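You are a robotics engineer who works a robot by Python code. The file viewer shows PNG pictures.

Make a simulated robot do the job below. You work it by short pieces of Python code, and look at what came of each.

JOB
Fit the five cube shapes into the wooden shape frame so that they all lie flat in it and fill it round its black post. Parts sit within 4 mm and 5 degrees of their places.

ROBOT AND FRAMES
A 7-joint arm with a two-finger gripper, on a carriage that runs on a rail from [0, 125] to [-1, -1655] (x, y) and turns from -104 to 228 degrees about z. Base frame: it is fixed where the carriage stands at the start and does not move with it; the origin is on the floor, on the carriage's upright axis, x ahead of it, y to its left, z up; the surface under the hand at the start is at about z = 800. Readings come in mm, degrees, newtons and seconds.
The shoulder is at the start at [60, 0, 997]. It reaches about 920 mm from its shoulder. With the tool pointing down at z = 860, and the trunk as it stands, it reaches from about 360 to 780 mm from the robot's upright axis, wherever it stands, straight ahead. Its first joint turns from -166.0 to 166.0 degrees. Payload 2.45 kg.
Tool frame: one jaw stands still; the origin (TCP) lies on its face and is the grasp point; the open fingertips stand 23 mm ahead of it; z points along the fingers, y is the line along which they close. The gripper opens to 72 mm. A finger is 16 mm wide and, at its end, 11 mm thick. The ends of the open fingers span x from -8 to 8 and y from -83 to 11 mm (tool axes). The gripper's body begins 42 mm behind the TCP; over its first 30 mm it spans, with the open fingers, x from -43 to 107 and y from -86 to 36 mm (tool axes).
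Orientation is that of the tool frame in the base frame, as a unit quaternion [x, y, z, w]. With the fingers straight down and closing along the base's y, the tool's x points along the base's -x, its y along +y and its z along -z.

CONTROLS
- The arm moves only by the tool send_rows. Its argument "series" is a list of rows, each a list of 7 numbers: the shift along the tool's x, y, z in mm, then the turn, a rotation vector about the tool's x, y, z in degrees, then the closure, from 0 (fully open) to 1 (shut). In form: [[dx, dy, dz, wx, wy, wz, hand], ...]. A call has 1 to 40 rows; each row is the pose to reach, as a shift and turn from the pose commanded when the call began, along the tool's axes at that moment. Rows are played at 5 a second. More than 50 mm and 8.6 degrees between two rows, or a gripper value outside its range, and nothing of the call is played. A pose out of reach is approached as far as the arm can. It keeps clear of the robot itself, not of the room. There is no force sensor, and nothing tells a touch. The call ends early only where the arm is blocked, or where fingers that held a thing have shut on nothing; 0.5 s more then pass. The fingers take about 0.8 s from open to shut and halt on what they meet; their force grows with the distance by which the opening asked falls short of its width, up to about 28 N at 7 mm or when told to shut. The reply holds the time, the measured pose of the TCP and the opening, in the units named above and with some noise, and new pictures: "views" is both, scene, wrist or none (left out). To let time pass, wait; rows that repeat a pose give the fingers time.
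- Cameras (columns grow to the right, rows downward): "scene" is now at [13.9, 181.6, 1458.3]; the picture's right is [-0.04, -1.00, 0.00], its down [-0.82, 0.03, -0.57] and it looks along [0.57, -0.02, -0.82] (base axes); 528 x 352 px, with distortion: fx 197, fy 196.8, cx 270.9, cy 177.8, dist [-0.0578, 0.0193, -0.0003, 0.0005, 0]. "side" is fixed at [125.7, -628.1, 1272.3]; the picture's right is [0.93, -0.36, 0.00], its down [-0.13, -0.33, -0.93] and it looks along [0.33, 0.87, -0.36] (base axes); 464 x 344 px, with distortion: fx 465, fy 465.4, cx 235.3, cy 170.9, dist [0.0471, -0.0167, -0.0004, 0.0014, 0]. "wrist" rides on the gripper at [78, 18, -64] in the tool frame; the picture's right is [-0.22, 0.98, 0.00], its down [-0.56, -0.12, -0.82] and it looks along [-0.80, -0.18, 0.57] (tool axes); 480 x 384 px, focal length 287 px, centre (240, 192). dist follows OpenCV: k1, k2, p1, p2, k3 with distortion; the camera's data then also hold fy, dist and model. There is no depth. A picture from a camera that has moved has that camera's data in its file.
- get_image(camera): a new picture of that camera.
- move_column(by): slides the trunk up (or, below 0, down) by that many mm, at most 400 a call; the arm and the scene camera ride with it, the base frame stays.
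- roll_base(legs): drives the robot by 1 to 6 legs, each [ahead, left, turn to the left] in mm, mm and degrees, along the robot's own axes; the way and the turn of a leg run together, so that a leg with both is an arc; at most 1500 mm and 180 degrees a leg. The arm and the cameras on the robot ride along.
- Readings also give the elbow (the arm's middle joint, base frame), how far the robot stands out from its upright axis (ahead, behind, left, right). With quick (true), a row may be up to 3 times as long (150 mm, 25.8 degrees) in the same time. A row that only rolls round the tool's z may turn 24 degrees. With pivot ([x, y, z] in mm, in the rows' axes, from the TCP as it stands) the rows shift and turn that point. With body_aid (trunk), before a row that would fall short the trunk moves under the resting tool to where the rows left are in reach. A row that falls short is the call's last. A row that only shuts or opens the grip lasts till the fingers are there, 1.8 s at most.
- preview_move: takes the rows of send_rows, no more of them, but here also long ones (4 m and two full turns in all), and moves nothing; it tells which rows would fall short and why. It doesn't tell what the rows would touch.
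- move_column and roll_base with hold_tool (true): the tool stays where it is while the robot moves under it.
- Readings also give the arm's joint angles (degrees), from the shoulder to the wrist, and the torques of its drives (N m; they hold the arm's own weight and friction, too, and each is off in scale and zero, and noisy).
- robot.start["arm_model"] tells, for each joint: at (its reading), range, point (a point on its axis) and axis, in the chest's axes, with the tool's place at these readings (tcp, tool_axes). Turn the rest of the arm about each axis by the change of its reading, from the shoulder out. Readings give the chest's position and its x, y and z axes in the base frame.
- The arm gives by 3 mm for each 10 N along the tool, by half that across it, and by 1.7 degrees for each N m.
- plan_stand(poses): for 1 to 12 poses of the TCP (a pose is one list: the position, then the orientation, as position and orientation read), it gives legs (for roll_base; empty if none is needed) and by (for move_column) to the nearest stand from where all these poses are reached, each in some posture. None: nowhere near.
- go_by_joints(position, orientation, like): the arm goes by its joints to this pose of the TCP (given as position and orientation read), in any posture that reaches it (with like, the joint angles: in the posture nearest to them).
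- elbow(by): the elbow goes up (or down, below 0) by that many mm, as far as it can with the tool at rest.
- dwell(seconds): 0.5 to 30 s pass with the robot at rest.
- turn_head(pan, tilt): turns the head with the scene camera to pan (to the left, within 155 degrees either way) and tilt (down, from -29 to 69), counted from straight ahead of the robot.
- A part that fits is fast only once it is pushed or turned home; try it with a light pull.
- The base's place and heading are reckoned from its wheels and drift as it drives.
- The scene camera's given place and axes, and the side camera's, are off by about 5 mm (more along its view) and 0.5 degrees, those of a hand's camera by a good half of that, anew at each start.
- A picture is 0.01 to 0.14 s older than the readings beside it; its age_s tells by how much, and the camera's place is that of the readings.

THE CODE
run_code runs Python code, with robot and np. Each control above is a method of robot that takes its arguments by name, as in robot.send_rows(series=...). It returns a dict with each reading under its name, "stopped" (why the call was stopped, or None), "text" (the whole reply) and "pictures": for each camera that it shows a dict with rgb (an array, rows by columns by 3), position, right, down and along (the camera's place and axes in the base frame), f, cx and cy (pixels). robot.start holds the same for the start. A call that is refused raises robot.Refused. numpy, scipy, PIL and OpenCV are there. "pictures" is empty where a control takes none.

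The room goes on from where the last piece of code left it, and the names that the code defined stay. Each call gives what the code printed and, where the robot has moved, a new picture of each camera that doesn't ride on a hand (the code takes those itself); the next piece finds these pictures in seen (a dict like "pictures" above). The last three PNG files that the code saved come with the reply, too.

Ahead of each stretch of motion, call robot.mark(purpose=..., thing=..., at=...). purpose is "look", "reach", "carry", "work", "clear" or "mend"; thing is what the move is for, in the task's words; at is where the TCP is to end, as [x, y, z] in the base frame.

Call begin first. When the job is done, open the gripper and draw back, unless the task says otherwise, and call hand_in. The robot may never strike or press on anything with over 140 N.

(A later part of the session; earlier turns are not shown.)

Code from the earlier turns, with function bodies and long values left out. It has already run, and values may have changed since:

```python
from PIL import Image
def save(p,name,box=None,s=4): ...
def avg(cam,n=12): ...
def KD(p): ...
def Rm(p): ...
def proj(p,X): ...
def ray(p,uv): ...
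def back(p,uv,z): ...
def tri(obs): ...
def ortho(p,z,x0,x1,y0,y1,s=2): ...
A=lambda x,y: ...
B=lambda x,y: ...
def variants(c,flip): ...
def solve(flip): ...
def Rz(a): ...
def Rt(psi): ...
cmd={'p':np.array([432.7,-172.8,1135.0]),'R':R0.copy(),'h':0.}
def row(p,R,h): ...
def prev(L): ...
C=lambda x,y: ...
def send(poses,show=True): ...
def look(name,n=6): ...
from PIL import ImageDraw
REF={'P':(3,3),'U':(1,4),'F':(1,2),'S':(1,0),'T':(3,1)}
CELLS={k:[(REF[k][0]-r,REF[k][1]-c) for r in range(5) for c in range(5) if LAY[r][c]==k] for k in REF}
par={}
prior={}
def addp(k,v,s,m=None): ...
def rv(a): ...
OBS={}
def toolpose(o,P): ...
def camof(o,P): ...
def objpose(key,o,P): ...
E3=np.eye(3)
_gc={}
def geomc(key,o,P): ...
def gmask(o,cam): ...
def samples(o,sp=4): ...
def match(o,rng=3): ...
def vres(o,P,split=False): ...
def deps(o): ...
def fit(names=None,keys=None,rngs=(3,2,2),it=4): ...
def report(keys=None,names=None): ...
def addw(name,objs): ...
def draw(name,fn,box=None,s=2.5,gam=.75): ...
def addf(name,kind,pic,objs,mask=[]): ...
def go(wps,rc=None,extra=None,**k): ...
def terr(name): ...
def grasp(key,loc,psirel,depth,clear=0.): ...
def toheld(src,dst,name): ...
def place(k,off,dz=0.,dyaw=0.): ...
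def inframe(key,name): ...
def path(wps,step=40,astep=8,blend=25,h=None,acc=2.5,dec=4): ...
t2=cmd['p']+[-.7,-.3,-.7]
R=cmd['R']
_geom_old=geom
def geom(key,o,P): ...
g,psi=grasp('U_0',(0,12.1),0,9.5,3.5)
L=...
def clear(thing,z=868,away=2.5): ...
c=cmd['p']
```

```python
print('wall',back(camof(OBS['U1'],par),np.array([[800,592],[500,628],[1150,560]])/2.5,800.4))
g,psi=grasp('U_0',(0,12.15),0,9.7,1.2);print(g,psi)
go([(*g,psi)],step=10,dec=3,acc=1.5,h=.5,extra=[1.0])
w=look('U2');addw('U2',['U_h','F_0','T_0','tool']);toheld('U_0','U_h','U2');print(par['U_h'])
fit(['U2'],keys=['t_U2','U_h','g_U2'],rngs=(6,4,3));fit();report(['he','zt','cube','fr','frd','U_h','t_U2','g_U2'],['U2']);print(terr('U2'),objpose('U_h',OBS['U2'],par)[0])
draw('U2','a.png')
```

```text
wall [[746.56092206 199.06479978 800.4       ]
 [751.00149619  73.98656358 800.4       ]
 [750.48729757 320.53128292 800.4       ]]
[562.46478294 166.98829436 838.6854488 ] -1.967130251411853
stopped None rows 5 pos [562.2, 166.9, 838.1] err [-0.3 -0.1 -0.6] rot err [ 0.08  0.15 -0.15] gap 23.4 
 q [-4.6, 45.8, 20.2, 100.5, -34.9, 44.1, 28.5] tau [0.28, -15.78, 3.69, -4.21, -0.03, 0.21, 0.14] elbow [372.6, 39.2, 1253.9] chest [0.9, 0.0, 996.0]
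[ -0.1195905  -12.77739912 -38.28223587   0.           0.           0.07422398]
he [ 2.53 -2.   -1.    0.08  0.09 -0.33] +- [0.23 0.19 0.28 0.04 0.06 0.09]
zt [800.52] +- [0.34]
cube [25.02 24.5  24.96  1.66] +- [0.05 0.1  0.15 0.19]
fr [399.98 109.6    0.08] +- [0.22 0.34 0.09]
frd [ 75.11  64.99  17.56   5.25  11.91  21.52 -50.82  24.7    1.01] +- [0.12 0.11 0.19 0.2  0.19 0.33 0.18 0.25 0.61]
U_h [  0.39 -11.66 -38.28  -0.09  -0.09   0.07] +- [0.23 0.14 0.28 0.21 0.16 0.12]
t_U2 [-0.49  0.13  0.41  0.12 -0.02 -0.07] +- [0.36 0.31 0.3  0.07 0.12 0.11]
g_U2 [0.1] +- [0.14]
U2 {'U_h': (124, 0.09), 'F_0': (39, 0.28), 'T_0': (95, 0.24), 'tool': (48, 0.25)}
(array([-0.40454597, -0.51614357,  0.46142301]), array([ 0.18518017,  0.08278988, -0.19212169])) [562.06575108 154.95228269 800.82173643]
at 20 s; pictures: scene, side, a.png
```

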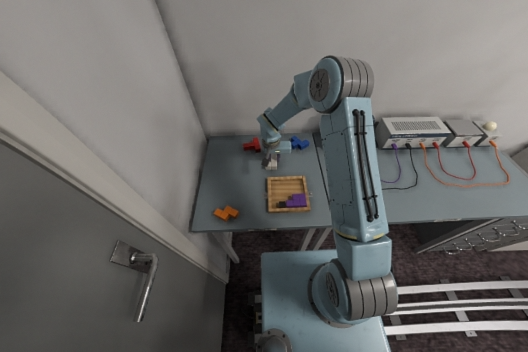

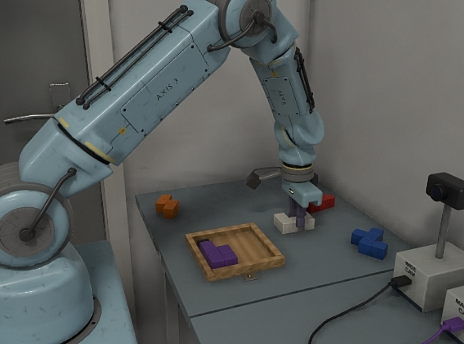

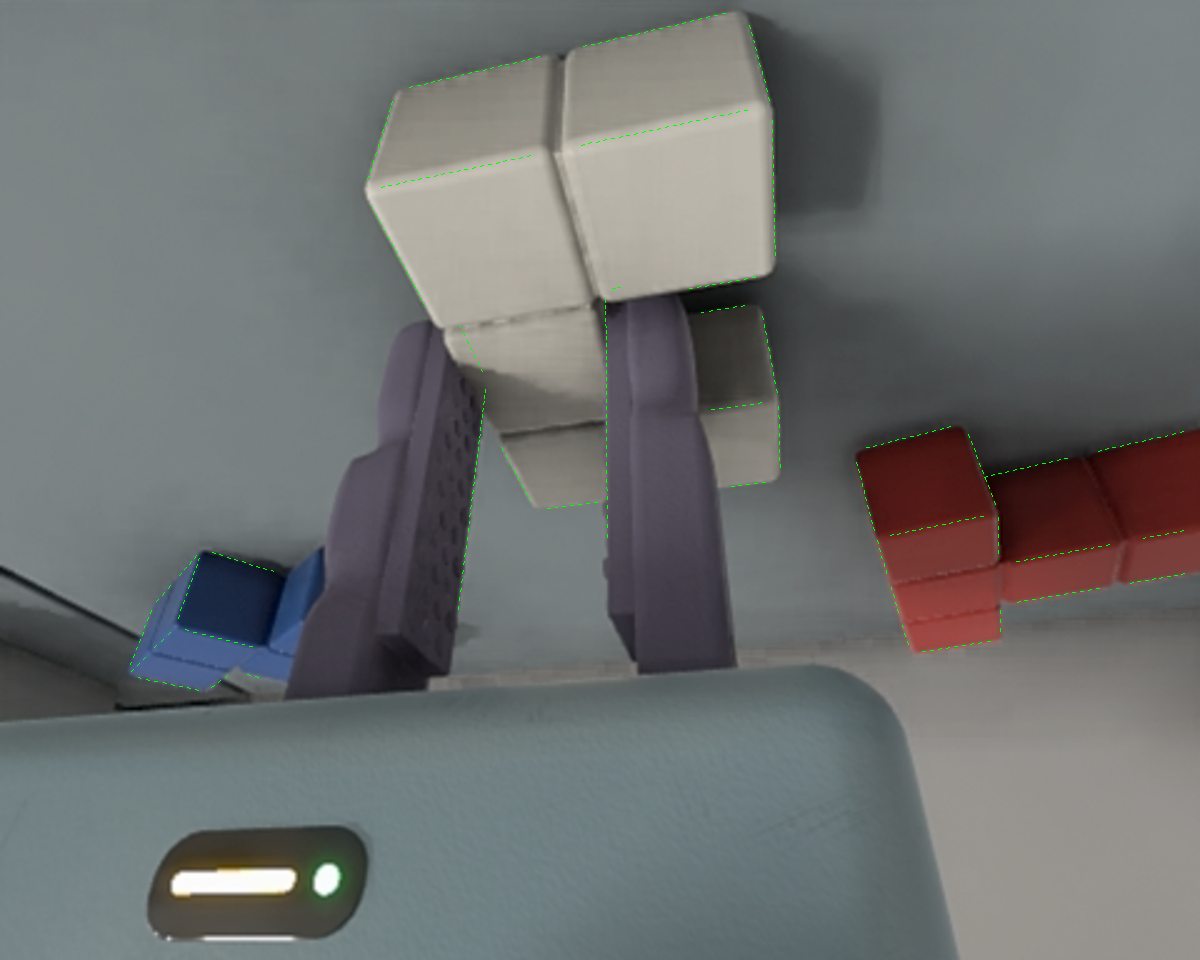

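```python
t,psi=place('U',(1.3,-1.5));print(t,psi)
robot.mark(purpose='carry',thing='white U cube shape',at=t.round(1).tolist())
c=cmd['p']
go([(c[0],c[1],886,cmd['psi']),(t[0],t[1],886,psi),(t[0],t[1],t[2]+29,psi)],step=30,blend=16)
w=look('U3');addp('U_h2',par['U_h'],[1,1,1,2,2,2]);addw('U3',['fr','U_h2','P_f','F_0','tool'])
fit(['U3'],keys=['t_U3','U_h2','g_U3'],rngs=(6,4,3));fit();report(['he','zt','cube','fr','frd','U_h','U_h2','P_f','t_U3'],['U3']);print(terr('U3'))
inframe('U_h2','U3');draw('U3','a.png')
```

```text
[425.97279793  69.75781032 844.0544677 ] 0.008377706888893499
stopped None rows 11 pos [426.1, 71.2, 872.7] err [ 0.1  1.4 -0.4] rot err [ 0.31 -0.19 -0.06] gap 23.4 
 q [6.7, 28.3, 21.4, 131.8, -32.3, 26.9, 29.2] tau [-0.16, -11.39, 2.01, -3.23, -0.01, 0.26, 0.15] elbow [286.7, -15.9, 1337.4] chest [1.0, 0.0, 996.4]
he [ 2.6  -1.97 -1.04  0.08  0.08 -0.33] +- [0.2  0.18 0.26 0.04 0.06 0.08]
zt [800.59] +- [0.31]
cube [25.01 24.51 25.02  1.74] +- [0.05 0.09 0.14 0.18]
fr [400.06 109.71   0.09] +- [0.2  0.28 0.09]
frd [ 75.09  64.99  17.62   5.33  11.91  21.59 -50.81  24.69   1.01] +- [0.11 0.1  0.17 0.18 0.19 0.32 0.18 0.24 0.61]
U_h [  0.29 -11.62 -38.23  -0.09  -0.09   0.07] +- [0.2  0.13 0.26 0.21 0.16 0.12]
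U_h2 [  0.32 -11.57 -38.21  -0.04  -0.22   0.15] +- [0.21 0.13 0.27 0.25 0.22 0.13]
P_f [-1.1  -0.71  0.02] +- [0.13 0.15 0.19]
t_U3 [-0.31 -0.12 -0.34 -0.09 -0.03 -0.04] +- [0.32 0.29 0.28 0.11 0.12 0.08]
U3 {'fr': (116, 0.19), 'U_h2': (116, 0.13), 'P_f': (16, 0.28), 'F_0': (10, 0.28), 'tool': (47, 0.23)}
(array([-0.30036306,  0.37315213, -0.05889535]), array([ 0.19426653, -0.21341606, -0.14119555]))
U_h2 in frame [ 1.07 -1.03 28.83] [ 0.18 -0.59 -0.03]
at 22 s; pictures: scene, side, a.png
```

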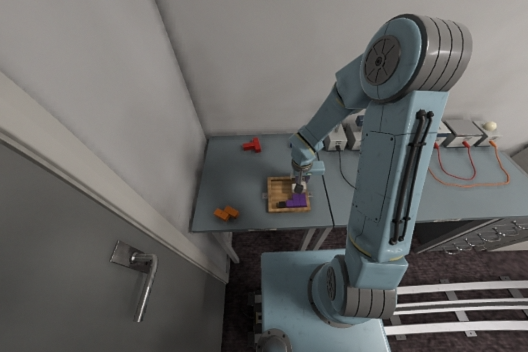

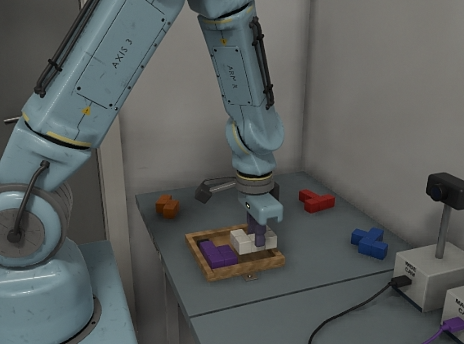

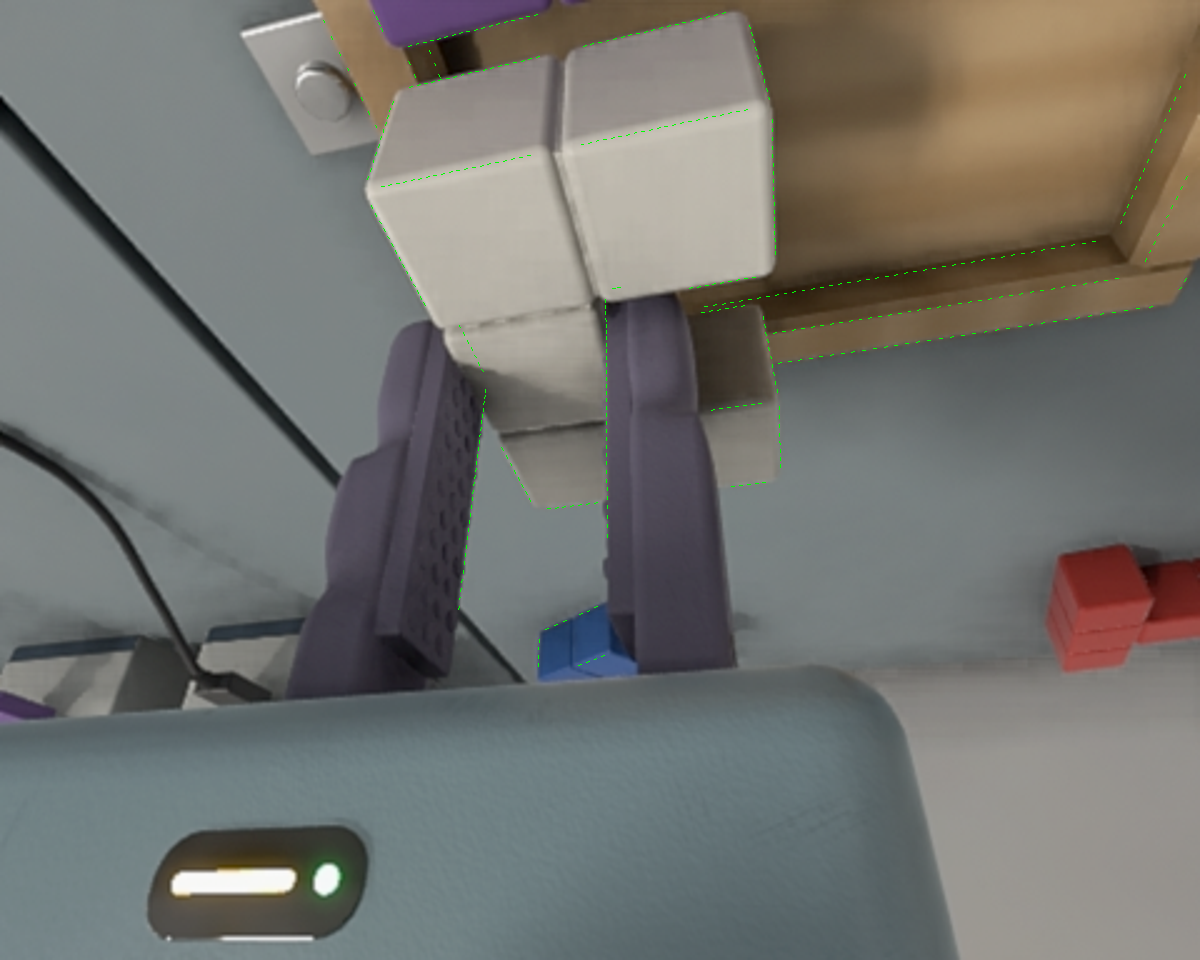

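```python
t,psi=place('U',(1.3,-1.4),dz=0.1);print(t,psi)
go([(*t,psi)],step=8,dec=3,acc=2,rc=[0,0.1,0.1])
w=look('U4');addw('U4',['fr','U_h2','P_f','tool'])
fit(['U4'],keys=['t_U4','g_U4'],rngs=(6,4,3));fit();report(['cube','fr','frd','U_h2','P_f','t_U4'],['U4']);print(terr('U4'))
inframe('U_h2','U4');draw('U4','a.png')
```

```text
[426.15241097  69.95299385 844.24896535] 0.021531309561567014
stopped None rows 6 pos [424.8, 71.0, 844.6] err [-1.4  1.   0.4] rot err [-0.11  0.13 -0.12] gap 23.4 
 q [3.0, 32.2, 17.3, 131.9, -34.1, 22.6, 33.1] tau [0.75, -12.1, 1.54, -3.44, -0.13, -0.11, 0.25] elbow [308.8, -1.4, 1321.2] chest [0.7, 0.1, 996.5]
cube [25.01 24.53 25.06  1.77] +- [0.05 0.09 0.13 0.18]
fr [400.05 109.68   0.08] +- [0.18 0.25 0.09]
frd [ 75.1   65.01  17.64   5.38  11.91  21.62 -50.8   24.71   1.01] +- [0.1  0.1  0.17 0.17 0.19 0.32 0.17 0.24 0.61]
U_h2 [  0.32 -11.55 -38.22   0.04  -0.27   0.18] +- [0.19 0.11 0.25 0.2  0.15 0.1 ]
P_f [-1.07 -0.66 -0.01] +- [0.11 0.11 0.14]
t_U4 [-0.06  0.15  0.05 -0.   -0.08  0.06] +- [0.26 0.24 0.19 0.1  0.11 0.1 ]
U4 {'fr': (121, 0.14), 'U_h2': (91, 0.14), 'P_f': (55, 0.07), 'tool': (48, 0.22)}
(array([-0.64077639,  0.54610706,  0.37240021]), array([-0.19142027,  0.03370436, -0.06227878]))
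U_h2 in frame [ 0.62 -0.87  0.49] [-0.15 -0.14  0.15]
at 24 s; pictures: scene, side, a.png
```

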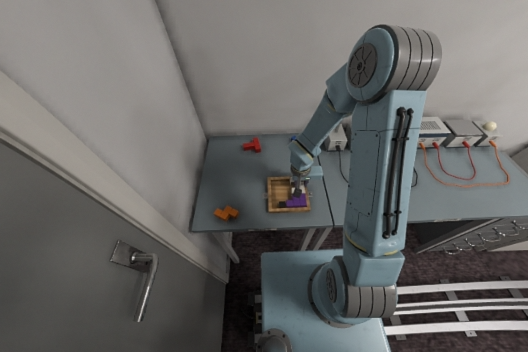

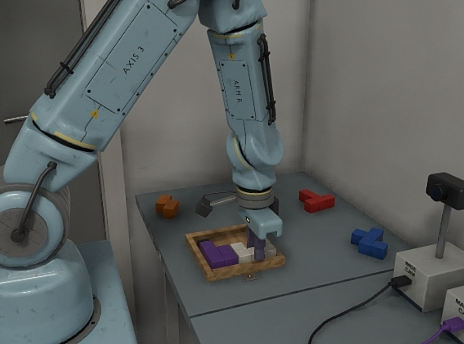

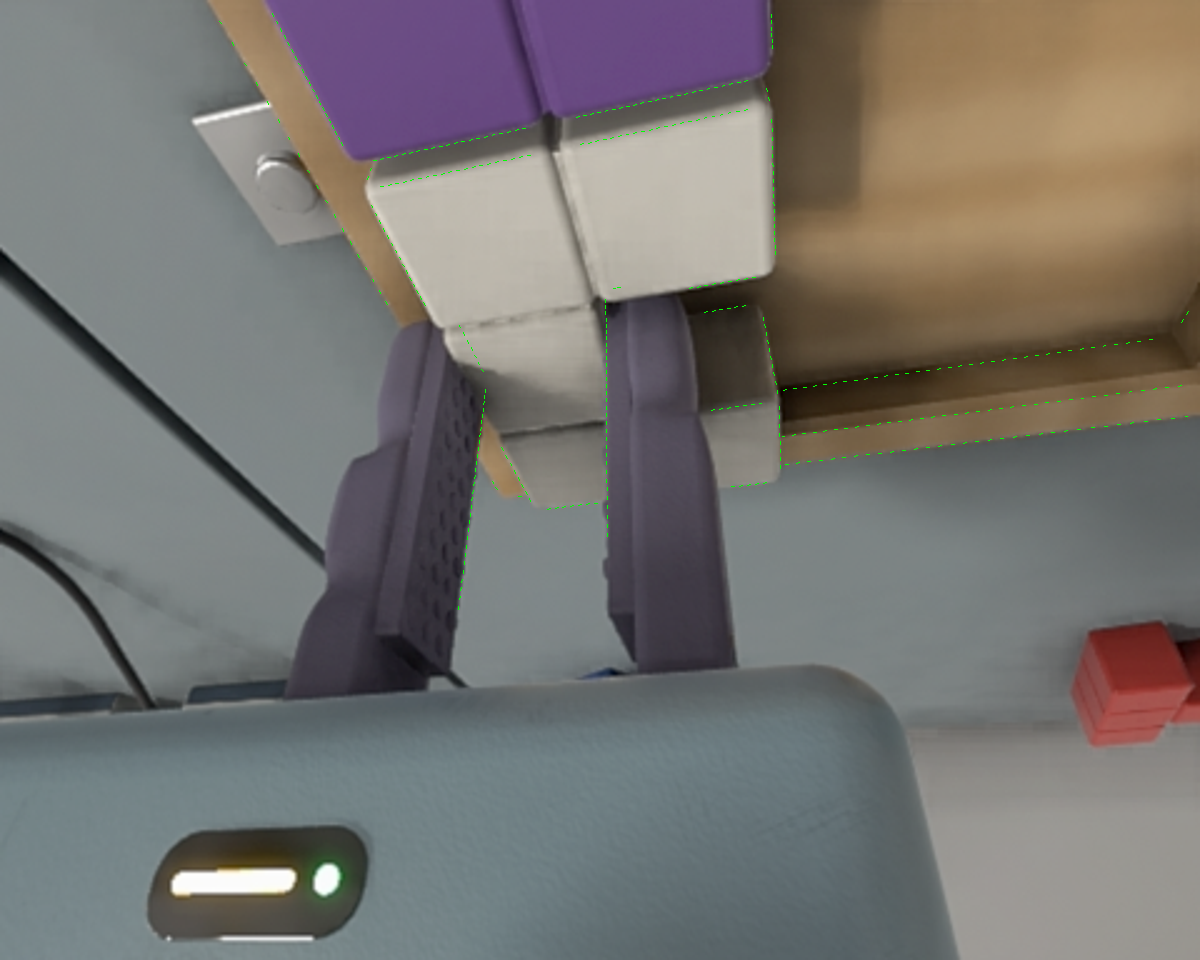

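```python
t2=cmd['p']+[.8,-.2,-.3];R=cmd['R']
send([(t2,R,1.0),(t2,R,1-38/72)])
w=look('U5');addp('U_f',[1.5,-1.7,0],[3,3,3]);addw('U5',['fr','P_f','U_f','tool'])
fit(['U5'],keys=['t_U5','g_U5','U_f'],rngs=(6,4,3));fit();report(['he','zt','cube','fr','frd','P_f','U_f','F_0','t_U5'],['U5']);print(terr('U5'))
draw('U5','a.png')
cw=camof(OBS['w0'],par);c1=camof(OBS['P1'],par);cd=camof(OBS['sd0'],par);cs=camof(OBS['sc0'],par)
D_=lambda x,y:np.array([(x+.5)/2.5-.5,(y+.5)/2.5-.5])
print('box corner',tri([(cw,C(662,187)),(cd,B(1066,371)),(c1,D_(1028,712))]))
print('head',tri([(cw,C(692,385)),(c1,D_(1100,835))]))
for k in['F_0','T_0','S_0']:
    p,R=objpose(k,None,par);print(k,[(REF[k[0]][0]-i,REF[k[0]][1]-j,(p+R@[25*i,25*j,0])[:2].round().tolist()) for i,j in CELLS[k[0]]])
```

```text
stopped None rows 2 pos [426.7, 70.4, 843.6] err [-0.3  0.6 -0.3] rot err [-0.    0.13 -0.12] gap 38.3 
 q [3.2, 32.4, 17.4, 131.8, -34.1, 22.6, 32.9] tau [1.52, -11.59, -0.57, -2.59, -0.32, 0.28, 0.2] elbow [309.4, -4.7, 1318.5] chest [0.8, 0.2, 996.4]
he [ 2.64 -1.93 -1.05  0.1   0.07 -0.33] +- [0.19 0.17 0.25 0.04 0.05 0.08]
zt [800.54] +- [0.3]
cube [25.03 24.55 25.09  1.79] +- [0.05 0.09 0.13 0.17]
fr [400.02 109.57   0.08] +- [0.17 0.23 0.08]
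frd [ 75.13  65.05  17.67   5.49  11.91  21.66 -50.8   24.73   0.99] +- [0.1  0.09 0.17 0.16 0.19 0.32 0.17 0.23 0.6 ]
P_f [-0.97 -0.61 -0.06] +- [0.1  0.1  0.11]
U_f [ 0.87 -1.08  0.08] +- [0.13 0.11 0.12]
F_0 [667.27  39.07 213.98] +- [0.51 0.46 0.36]
t_U5 [-0.15  0.64 -0.27  0.02 -0.05  0.01] +- [0.22 0.22 0.18 0.08 0.09 0.08]
U5 {'fr': (142, 0.18), 'P_f': (54, 0.06), 'U_f': (96, 0.16), 'tool': (51, 0.13)}
(array([-0.43012075,  0.74192301, -0.33209219]), array([ 0.00699217,  0.07025004, -0.08737092]))
box corner (array([602.75814613, -98.18283742, 883.2600705 ]), [array([-4.9,  0.2]), array([-2.4, -3.4]), array([ 0.8, -2.4])])
head (array([633.41441401, -96.78117794, 977.46959487]), [array([ -6. , -28.2]), array([27.4, 26.3])])
F_0 [(0, 1, [661.0, 4.0]), (0, 2, [647.0, 25.0]), (1, 2, [667.0, 39.0]), (1, 3, [653.0, 60.0]), (2, 2, [688.0, 53.0])]
T_0 [(2, 0, [638.0, 224.0]), (3, 0, [663.0, 229.0]), (3, 1, [658.0, 254.0]), (3, 2, [653.0, 278.0]), (4, 0, [687.0, 234.0])]
S_0 [(0, 0, [326.0, 365.0]), (1, 0, [314.0, 343.0]), (1, 1, [335.0, 331.0]), (2, 1, [323.0, 309.0])]
at 24 s; pictures: scene, side, a.png
```

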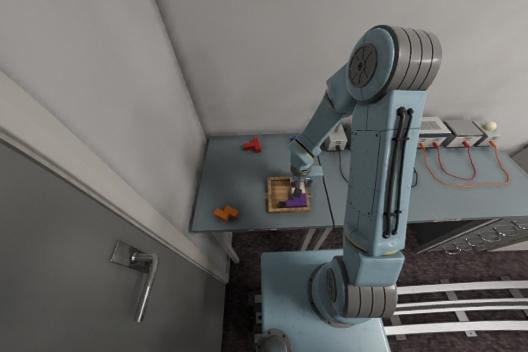

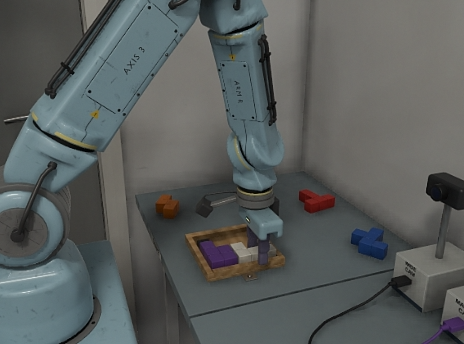

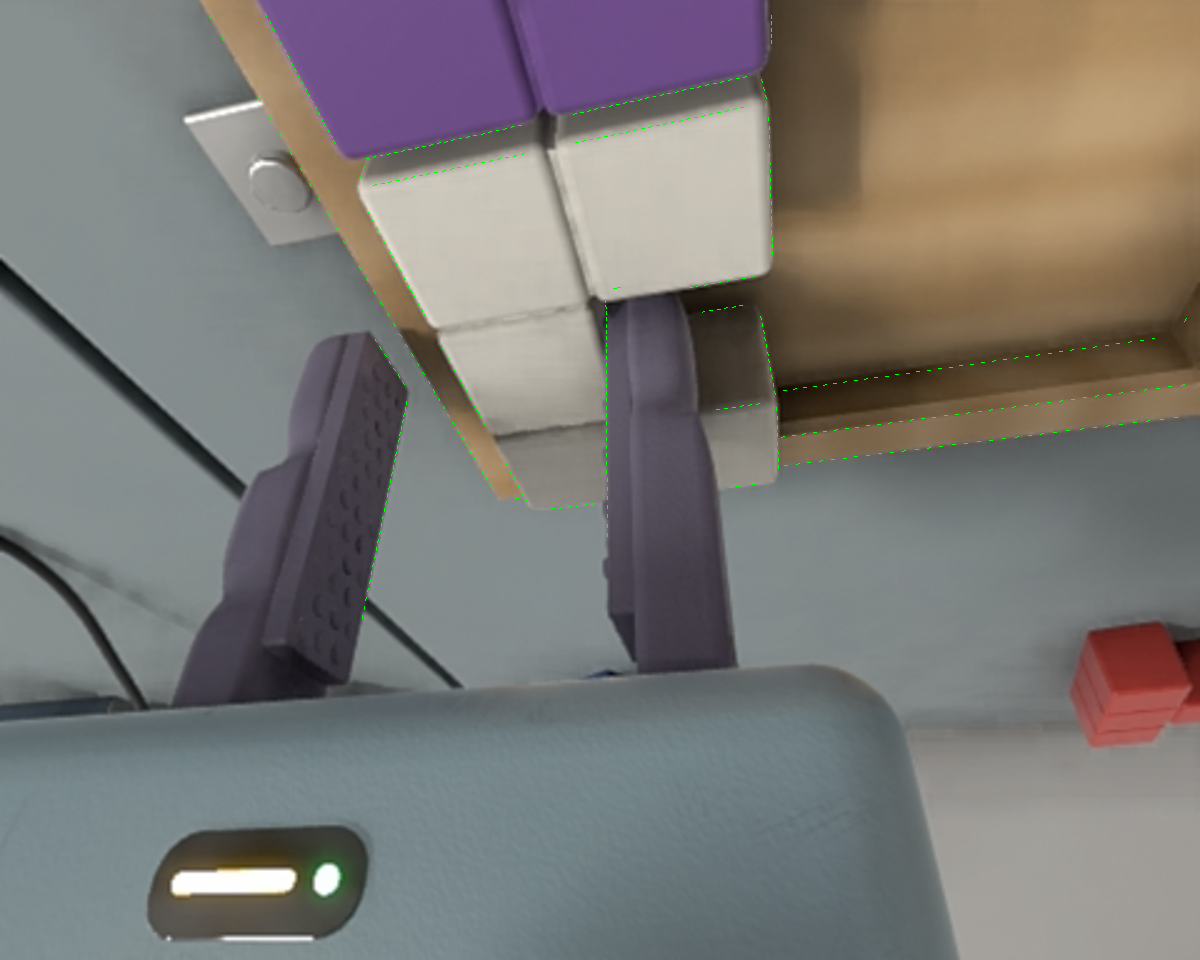

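```python
sd=avg('side',4);sc=avg('scene',4)
def overlay(pic,cam,X,fn,box,s):
    im=Image.fromarray(pic['rgb']).crop(box);im=im.resize((int(im.width*s),int(im.height*s)),Image.BICUBIC);d=ImageDraw.Draw(im)
    for uv in proj(cam,X):
        c=(uv+.5-box[:2])*s-.5;d.ellipse([*(c-1),*(c+1)],fill=(255,0,0))
    im.save(fn)
a=np.radians(np.arange(0,360,6));c=cmd['p']
X=np.vstack([np.c_[c[0]+60*np.cos(a),c[1]+60*np.sin(a),np.full(len(a),c[2]+dz)] for dz in(70,180,230)])
overlay(sd,cd,X,'a.png',(150,60,340,300),4);overlay(sc,cs,X,'b.png',(240,80,380,220),6)
print('box foot',back(cs,[(300+143/5,752/5),(300+117/5,672/5)],800.5),back(c1,[D_(987,622),D_(1016,565)],800.5))
print('head left',back(cw,[C(694,388),C(686,348)],990),back(cs,[(300+168/5,540/5)],990))
g,psi=grasp('F_0',(12.75,23.8),90,9.9,3.5);psi-=360;print(g,psi)
prev([((c[0],c[1],880),0),((g[0],g[1],880),psi),(g,psi),((g[0],g[1],885),psi),((550,70,885),17),((438,133,885),90),((438,133,844),90)])
```

```text
box foot [[ 624.11632533 -100.24169295  800.5       ]
 [ 730.95437964  -97.44220153  800.5       ]] [[ 619.71500248 -177.59536796  800.5       ]
 [ 618.68767108  -90.77658201  800.5       ]]
head left [[680.80128344 -87.37279902 990.        ]
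 [636.56200215 -95.55857328 990.        ]] [[675.74063947 -87.8748681  990.        ]]
[672.90687492  14.166926   838.73396188] -56.01820465781384
every row is in reach
at 24 s; pictures: scene, side, a.png, b.png
```

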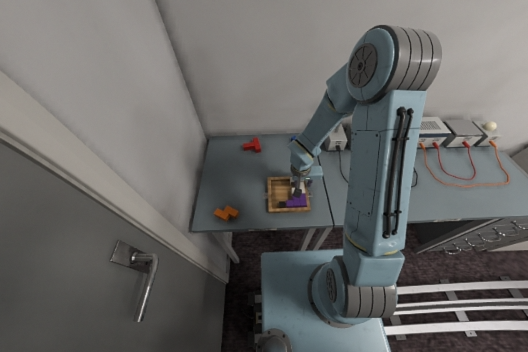

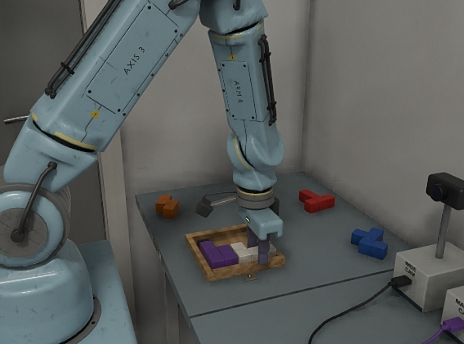

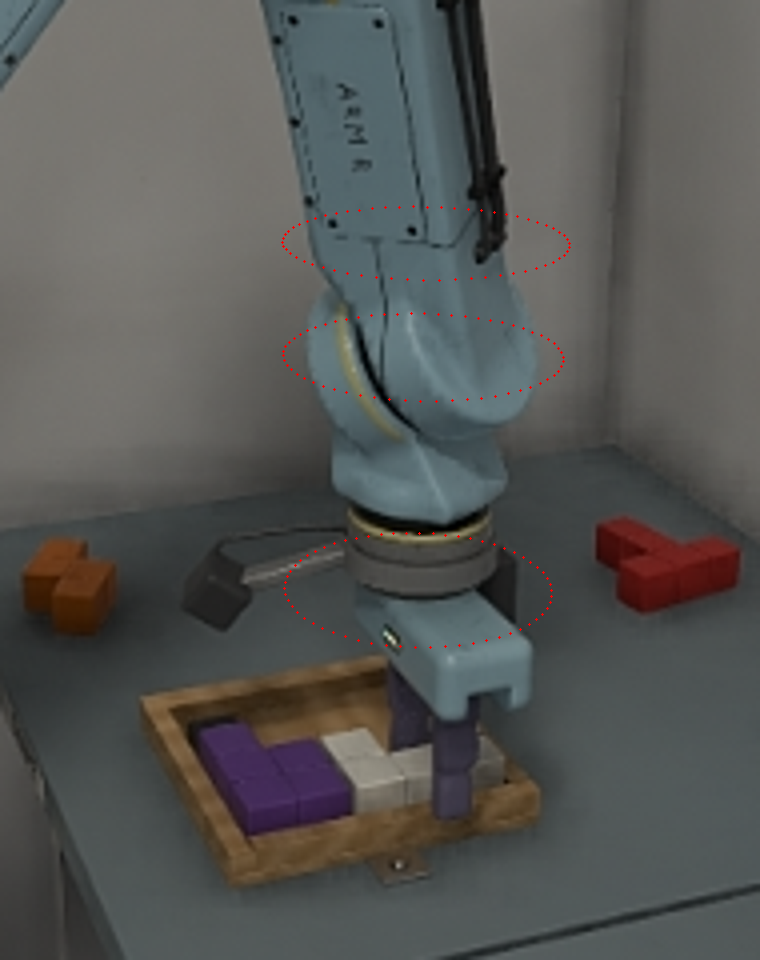

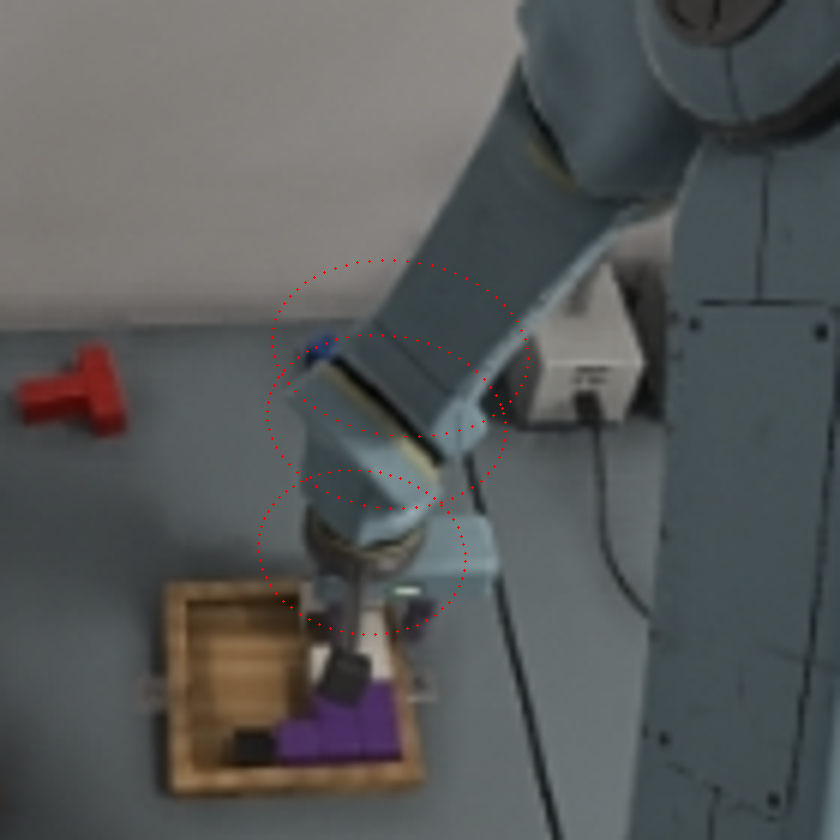

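```python
clear('white U cube shape')
w=look('U6');addw('U6',['fr','P_f','U_f','tool']);prior['t_U6']=(np.zeros(6),np.array([1,1,2,.2,.2,.2]));fit(['U6'],keys=['t_U6'],rngs=(8,6,4,3));report(['t_U6'],['U6'])
robot.mark(purpose='reach',thing='blue F cube shape',at=g.round(1).tolist())
c=cmd['p']
go([(c[0]+30,c[1]-5,884,cmd['psi']-6),(g[0]-18,g[1]+4,884,psi),(g[0],g[1],859,psi)],step=35,astep=8.3,blend=20,acc=2,dec=4)
w=look('F1');addw('F1',['F_0','tool'])
fit(['F1'],keys=['t_F1','g_F1'],rngs=(8,6,4,3));fit(rngs=(4,3,2,2));report(['he','zt','cube','fr','frd','U_f','F_0','t_F1'],['F1']);print(terr('F1'))
draw('F1','a.png');draw('U6','b.png')
```

```text
stopped None rows 3 pos [426.3, 72.5, 868.3] err [-0.7  0.2  0.3] rot err [-0.23  0.01 -0.12] gap 38.3 
 q [5.5, 29.1, 20.5, 131.3, -32.5, 27.2, 29.5] tau [0.46, -10.98, 2.44, -2.84, 0.04, 0.28, 0.13] elbow [286.7, -7.4, 1333.6] chest [0.8, -0.1, 996.4]
t_U6 [ 0.02 -0.34 -0.41  0.11 -0.08 -0.01] +- [0.08 0.07 0.1  0.07 0.09 0.06]
U6 {'fr': (152, 0.15), 'P_f': (20, 0.21), 'U_f': (124, 0.18), 'tool': (53, 0.29)}
stopped None rows 11 pos [673.2, 13.7, 858.5] err [ 0.3 -0.5 -0.5] rot err [ 0.   -0.1  -0.03] gap 38.3 
 q [4.3, 51.8, 9.9, 78.7, -25.8, 58.8, 48.5] tau [-0.29, -17.81, 2.59, -4.84, 0.01, 0.17, 0.18] elbow [398.3, -20.9, 1219.7] chest [-0.1, 0.3, 997.9]
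he [ 2.61 -1.79 -1.14  0.1   0.09 -0.26] +- [0.18 0.15 0.24 0.04 0.05 0.07]
zt [800.48] +- [0.28]
cube [25.03 24.57 25.17  1.88] +- [0.04 0.08 0.12 0.16]
fr [399.93 109.63   0.02] +- [0.17 0.22 0.07]
frd [ 75.13  65.06  17.74   5.56  11.91  21.71 -50.8   24.69   0.97] +- [0.09 0.09 0.17 0.16 0.19 0.32 0.17 0.23 0.6 ]
U_f [ 0.89 -1.01  0.1 ] +- [0.1  0.09 0.09]
F_0 [666.86  38.68 214.25] +- [0.37 0.36 0.18]
t_F1 [ 0.42  0.51  0.65  0.06 -0.08 -0.05] +- [0.36 0.35 0.2  0.12 0.14 0.14]
F1 {'F_0': (121, 0.24), 'tool': (48, 0.18)}
(array([ 0.4791833 , -0.1111917 ,  0.73253924]), array([ 0.02839089, -0.20702515,  0.03978532]))
at 28 s; pictures: scene, side, a.png, b.png
```

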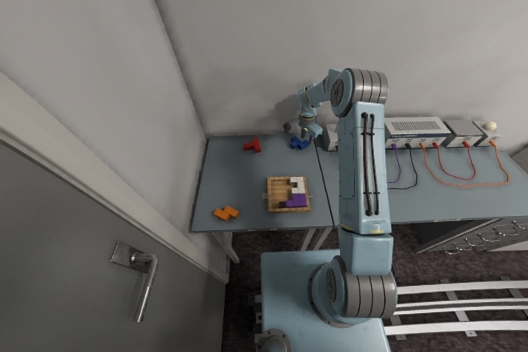

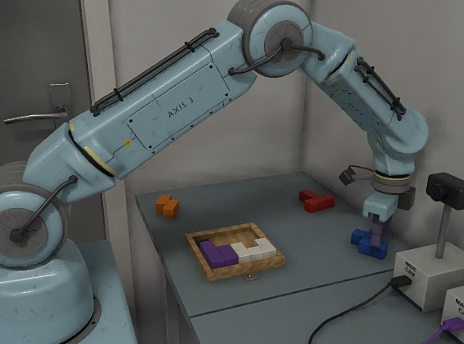

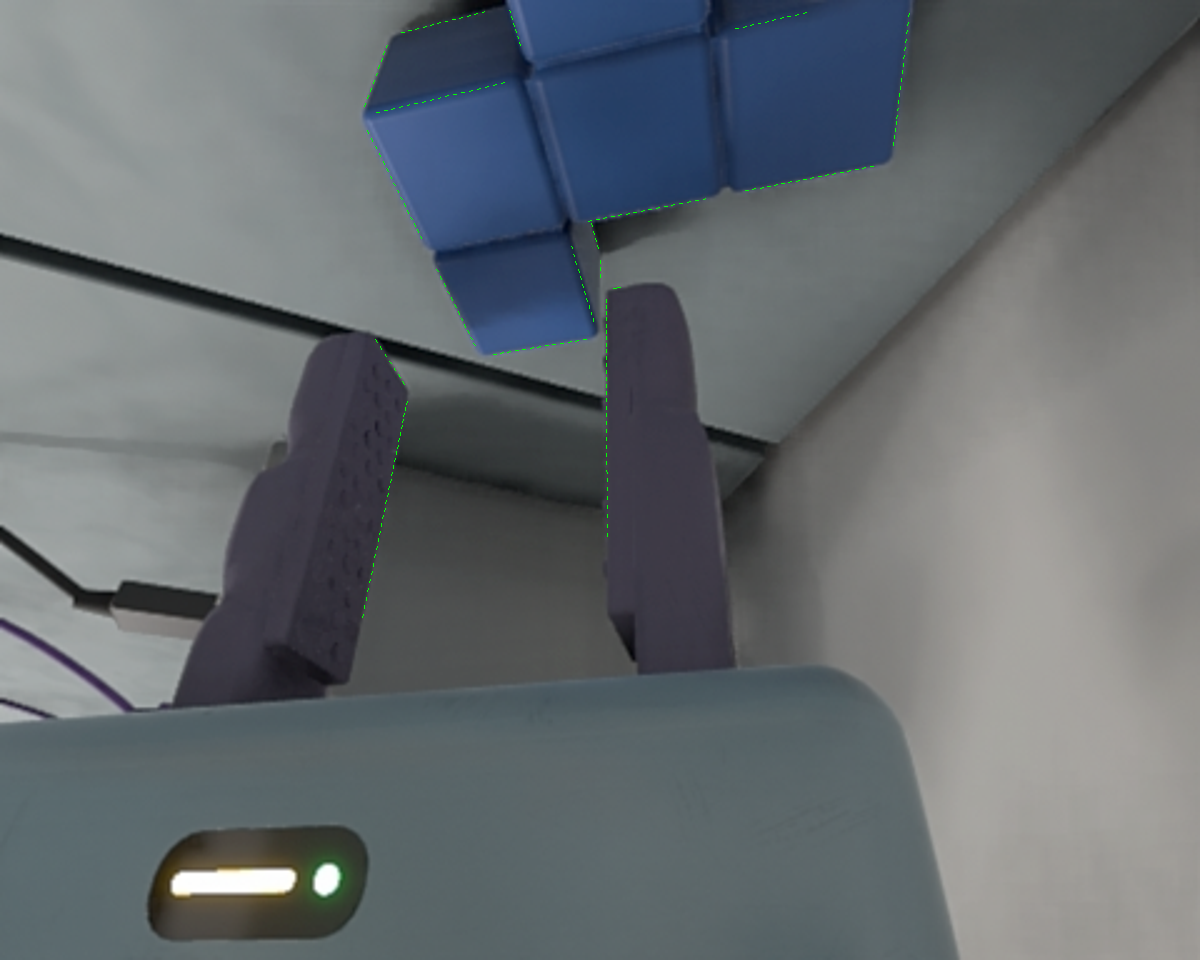

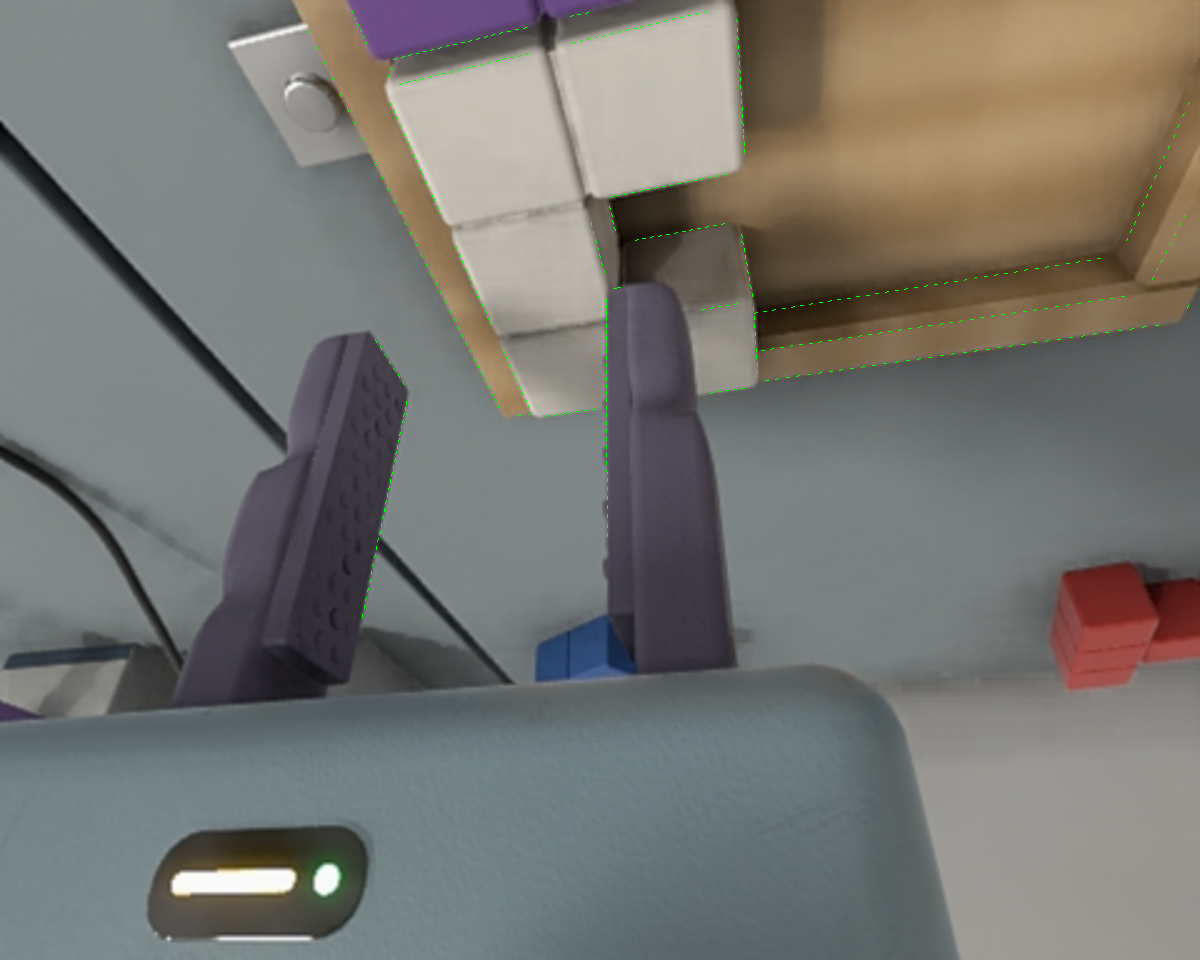

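```python
g,psi=grasp('F_0',(12.75,23.8),90,10.7,0.6);psi-=360;print(g,psi)
go([(*g,psi)],step=10,dec=3,acc=1.5,extra=[1.0])
w=look('F2');addw('F2',['F_h','tool']);toheld('F_0','F_h','F2');print(par['F_h'])
fit(['F2'],keys=['F_h','g_F2'],rngs=(6,4,3));fit();report(['cube','F_h','t_F2','g_F2'],['F2']);print(terr('F2'),objpose('F_h',OBS['F2'],par)[0])
draw('F2','a.png')
```

```text
[670.21778589  12.17329862 837.94809706] -55.74702472248566
stopped None rows 5 pos [670.6, 12.5, 837.6] err [ 0.4  0.3 -0.3] rot err [ 0.1  -0.15 -0.15] gap 23.0 
 q [4.3, 53.3, 9.6, 79.9, -25.2, 55.6, 49.4] tau [0.08, -18.17, 2.18, -5.18, 0.01, 0.23, 0.14] elbow [407.5, -19.0, 1209.1] chest [-0.2, 0.5, 997.9]
[-23.75455215  11.96626021 -37.30775481   0.           0.         -90.02590502]
cube [25.03 24.64 25.26  2.05] +- [0.04 0.08 0.11 0.14]
F_h [-24.75  13.47 -37.46  -0.     0.39 -89.43] +- [0.17 0.11 0.22 0.15 0.26 0.11]
t_F2 [ 0. -0.  0. -0. -0.  0.] +- [0.5  0.5  0.5  0.15 0.15 0.15]
g_F2 [0.29] +- [0.14]
F2 {'F_h': (129, 0.22), 'tool': (35, 0.3)}
(array([ 0.10763016,  0.10127557, -0.18482826]), array([ 0.06347486, -0.14693302, -0.07416722])) [667.5466023   40.35238233 800.33465132]
at 30 s; pictures: scene, side, a.png
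```

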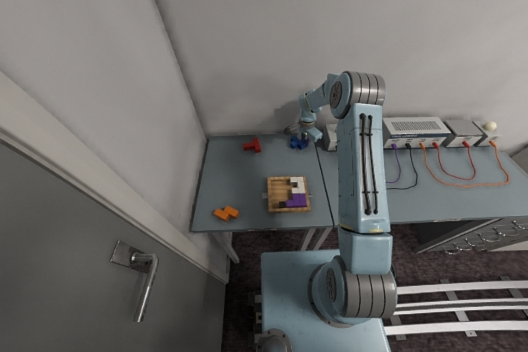

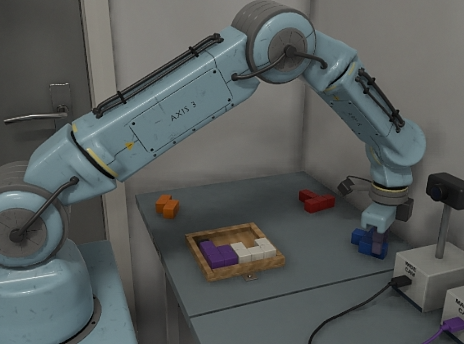

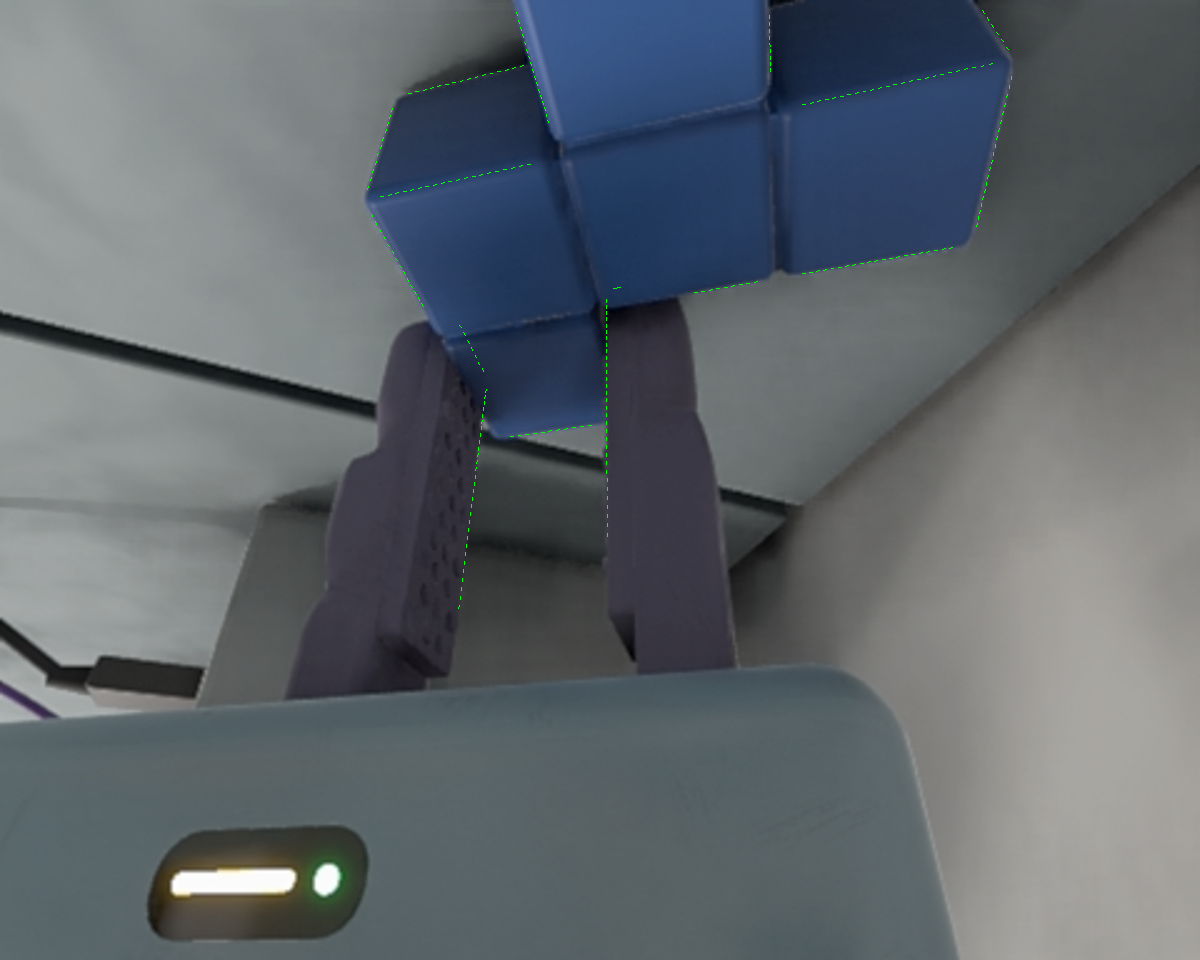

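```python
t,psi=place('F',(0.9,0.6));print(t,psi)
robot.mark(purpose='carry',thing='blue F cube shape',at=t.round(1).tolist())
c=cmd['p']
go([(c[0],c[1],890,cmd['psi']),(t[0],t[1],890,psi),(t[0],t[1],t[2]+31,psi)],step=25,astep=8.3,blend=16,dec=4)
w=look('F3');addp('F_h2',par['F_h'],[1,1,1.5,3,3,2]);addw('F3',['fr','F_h2','P_f','U_f','S_0','tool'])
fit(['F3'],keys=['t_F3','F_h2','g_F3'],rngs=(8,6,4,3));fit();report(['he','zt','cube','fr','frd','F_h','F_h2','P_f','U_f','S_0','t_F3'],['F3']);print(terr('F3'))
inframe('F_h2','F3');draw('F3','a.png')
```

```text
[439.57405163 134.88633025 843.50736013] 89.44066828154388
stopped None rows 23 pos [440.5, 135.7, 873.3] err [ 0.9  0.8 -1.2] rot err [ 0.24 -0.18 -0.03] gap 23.0 
 q [12.8, 35.9, 41.7, 125.8, -54.2, 39.3, -37.8] tau [-0.18, -11.94, 4.95, -3.17, -0.09, 0.1, 0.19] elbow [321.2, -33.7, 1313.8] chest [-0.1, 0.5, 997.6]
he [ 2.69 -1.69 -1.21  0.12  0.08 -0.24] +- [0.16 0.14 0.22 0.03 0.05 0.07]
zt [800.48] +- [0.26]
cube [25.02 24.66 25.33  2.13] +- [0.04 0.07 0.11 0.13]
fr [399.9  109.74   0.01] +- [0.16 0.19 0.07]
frd [ 75.14  65.1   17.85   5.61  11.95  21.84 -50.76  24.71   1.02] +- [0.09 0.09 0.16 0.15 0.18 0.26 0.11 0.1  0.58]
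F_h [-24.8   13.49 -37.44  -0.01   0.36 -89.46] +- [0.15 0.1  0.21 0.15 0.25 0.11]
F_h2 [-24.75  13.56 -37.57   0.23   0.37 -89.54] +- [0.15 0.1  0.21 0.16 0.26 0.11]
P_f [-0.93 -0.6  -0.03] +- [0.07 0.07 0.09]
U_f [ 0.91 -1.03  0.1 ] +- [0.09 0.08 0.08]
S_0 [313.69 343.3   60.39] +- [0.49 0.72 0.44]
t_F3 [ 0.11 -0.21 -0.14  0.05 -0.06 -0.05] +- [0.2  0.28 0.21 0.08 0.1  0.08]
F3 {'fr': (151, 0.15), 'F_h2': (123, 0.13), 'P_f': (17, 0.07), 'U_f': (13, 0.06), 'S_0': (56, 0.18), 'tool': (44, 0.35)}
(array([ 0.54982663, -0.37702773, -0.27734222]), array([ 0.24167591, -0.25735567, -0.07555202]))
F_h2 in frame [ 1.52  0.3  30.42] [-0.13  0.08 -0.09]
at 34 s; pictures: scene, side, a.png
```

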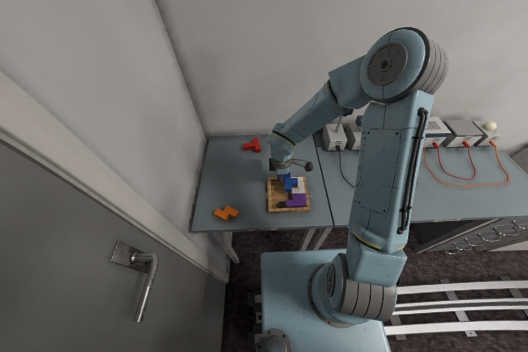

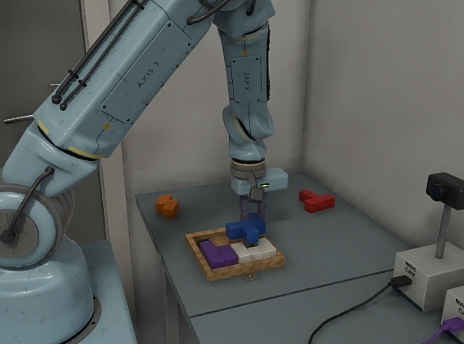

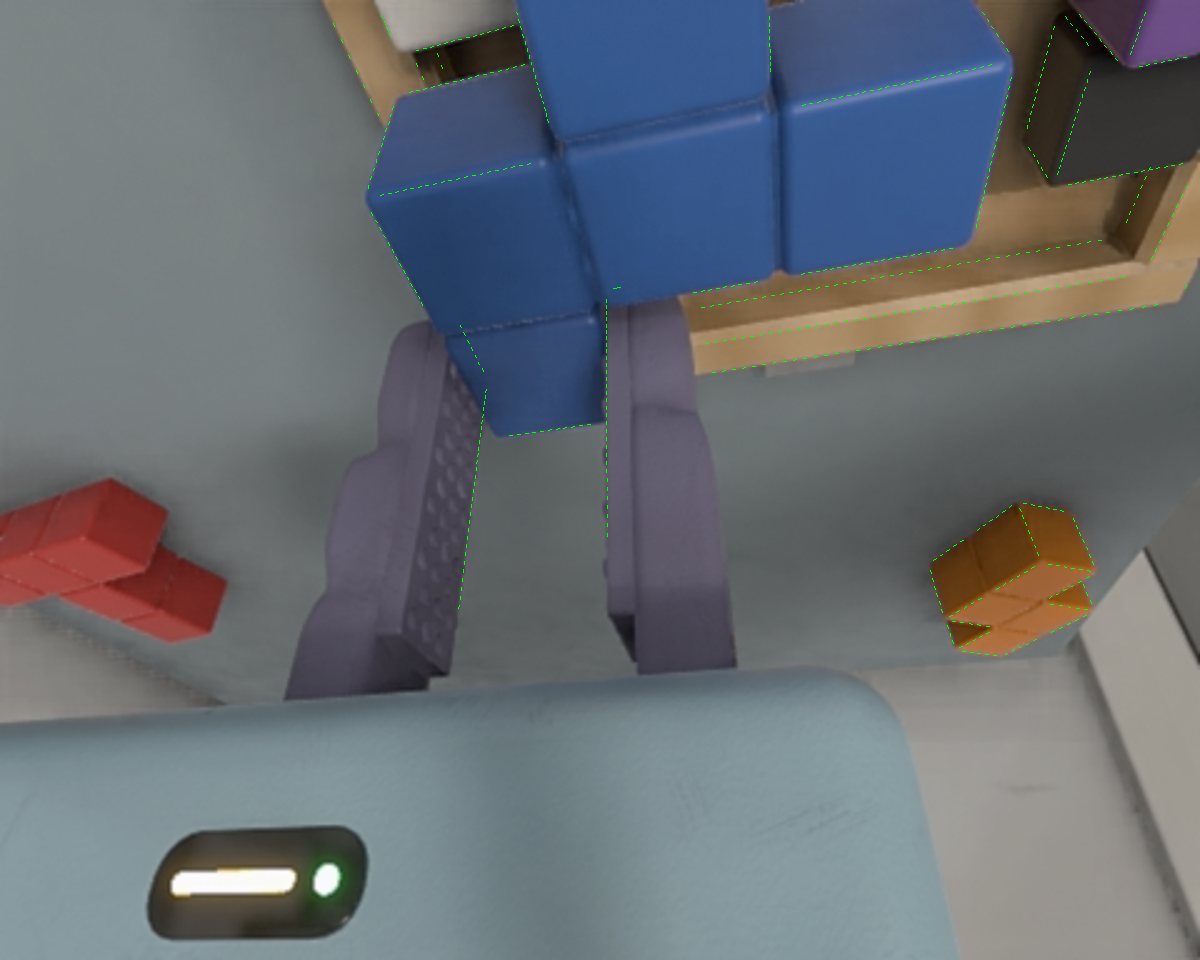

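```python
c=cmd['p']+[-.45,0.1,-4.6]
go([(*c,cmd['psi']+.1)],step=3,dec=1.6,acc=1)
w=look('F4');addw('F4',['fr','F_h2','P_f','U_f','S_0','T_0','tool'])
fit(['F4'],keys=['t_F4','g_F4'],rngs=(6,4,3));fit();report(['F_h2','U_f','t_F4'],['F4']);print(terr('F4'))
inframe('F_h2','F4');draw('F4','a.png')
```

```text
stopped None rows 3 pos [439.7, 134.7, 869.5] err [ 0.6 -0.3 -0.4] rot err [ 0.16 -0.1  -0.13] gap 23.0 
 q [12.2, 36.3, 41.0, 126.0, -54.8, 38.6, -36.9] tau [0.17, -11.76, 5.32, -3.54, -0.04, 0.15, 0.13] elbow [324.1, -30.8, 1305.0] chest [-0.1, 0.5, 997.6]
F_h2 [-24.77  13.58 -37.58   0.24   0.34 -89.56] +- [0.14 0.09 0.2  0.11 0.19 0.09]
U_f [ 0.92 -1.06  0.08] +- [0.08 0.07 0.08]
t_F4 [-0.22  0.11  0.17  0.07 -0.16 -0.06] +- [0.17 0.24 0.16 0.07 0.06 0.05]
F4 {'fr': (148, 0.14), 'F_h2': (123, 0.11), 'P_f': (19, 0.11), 'U_f': (17, 0.04), 'S_0': (56, 0.17), 'T_0': (64, 0.28), 'tool': (44, 0.34)}
(array([ 0.41022362, -0.14010049, -0.21559066]), array([ 0.23790808, -0.30994743, -0.2089253 ]))
F_h2 in frame [ 0.93  0.6  25.89] [-0.1   0.03 -0.13]
at 35 s; pictures: scene, side, a.png
```

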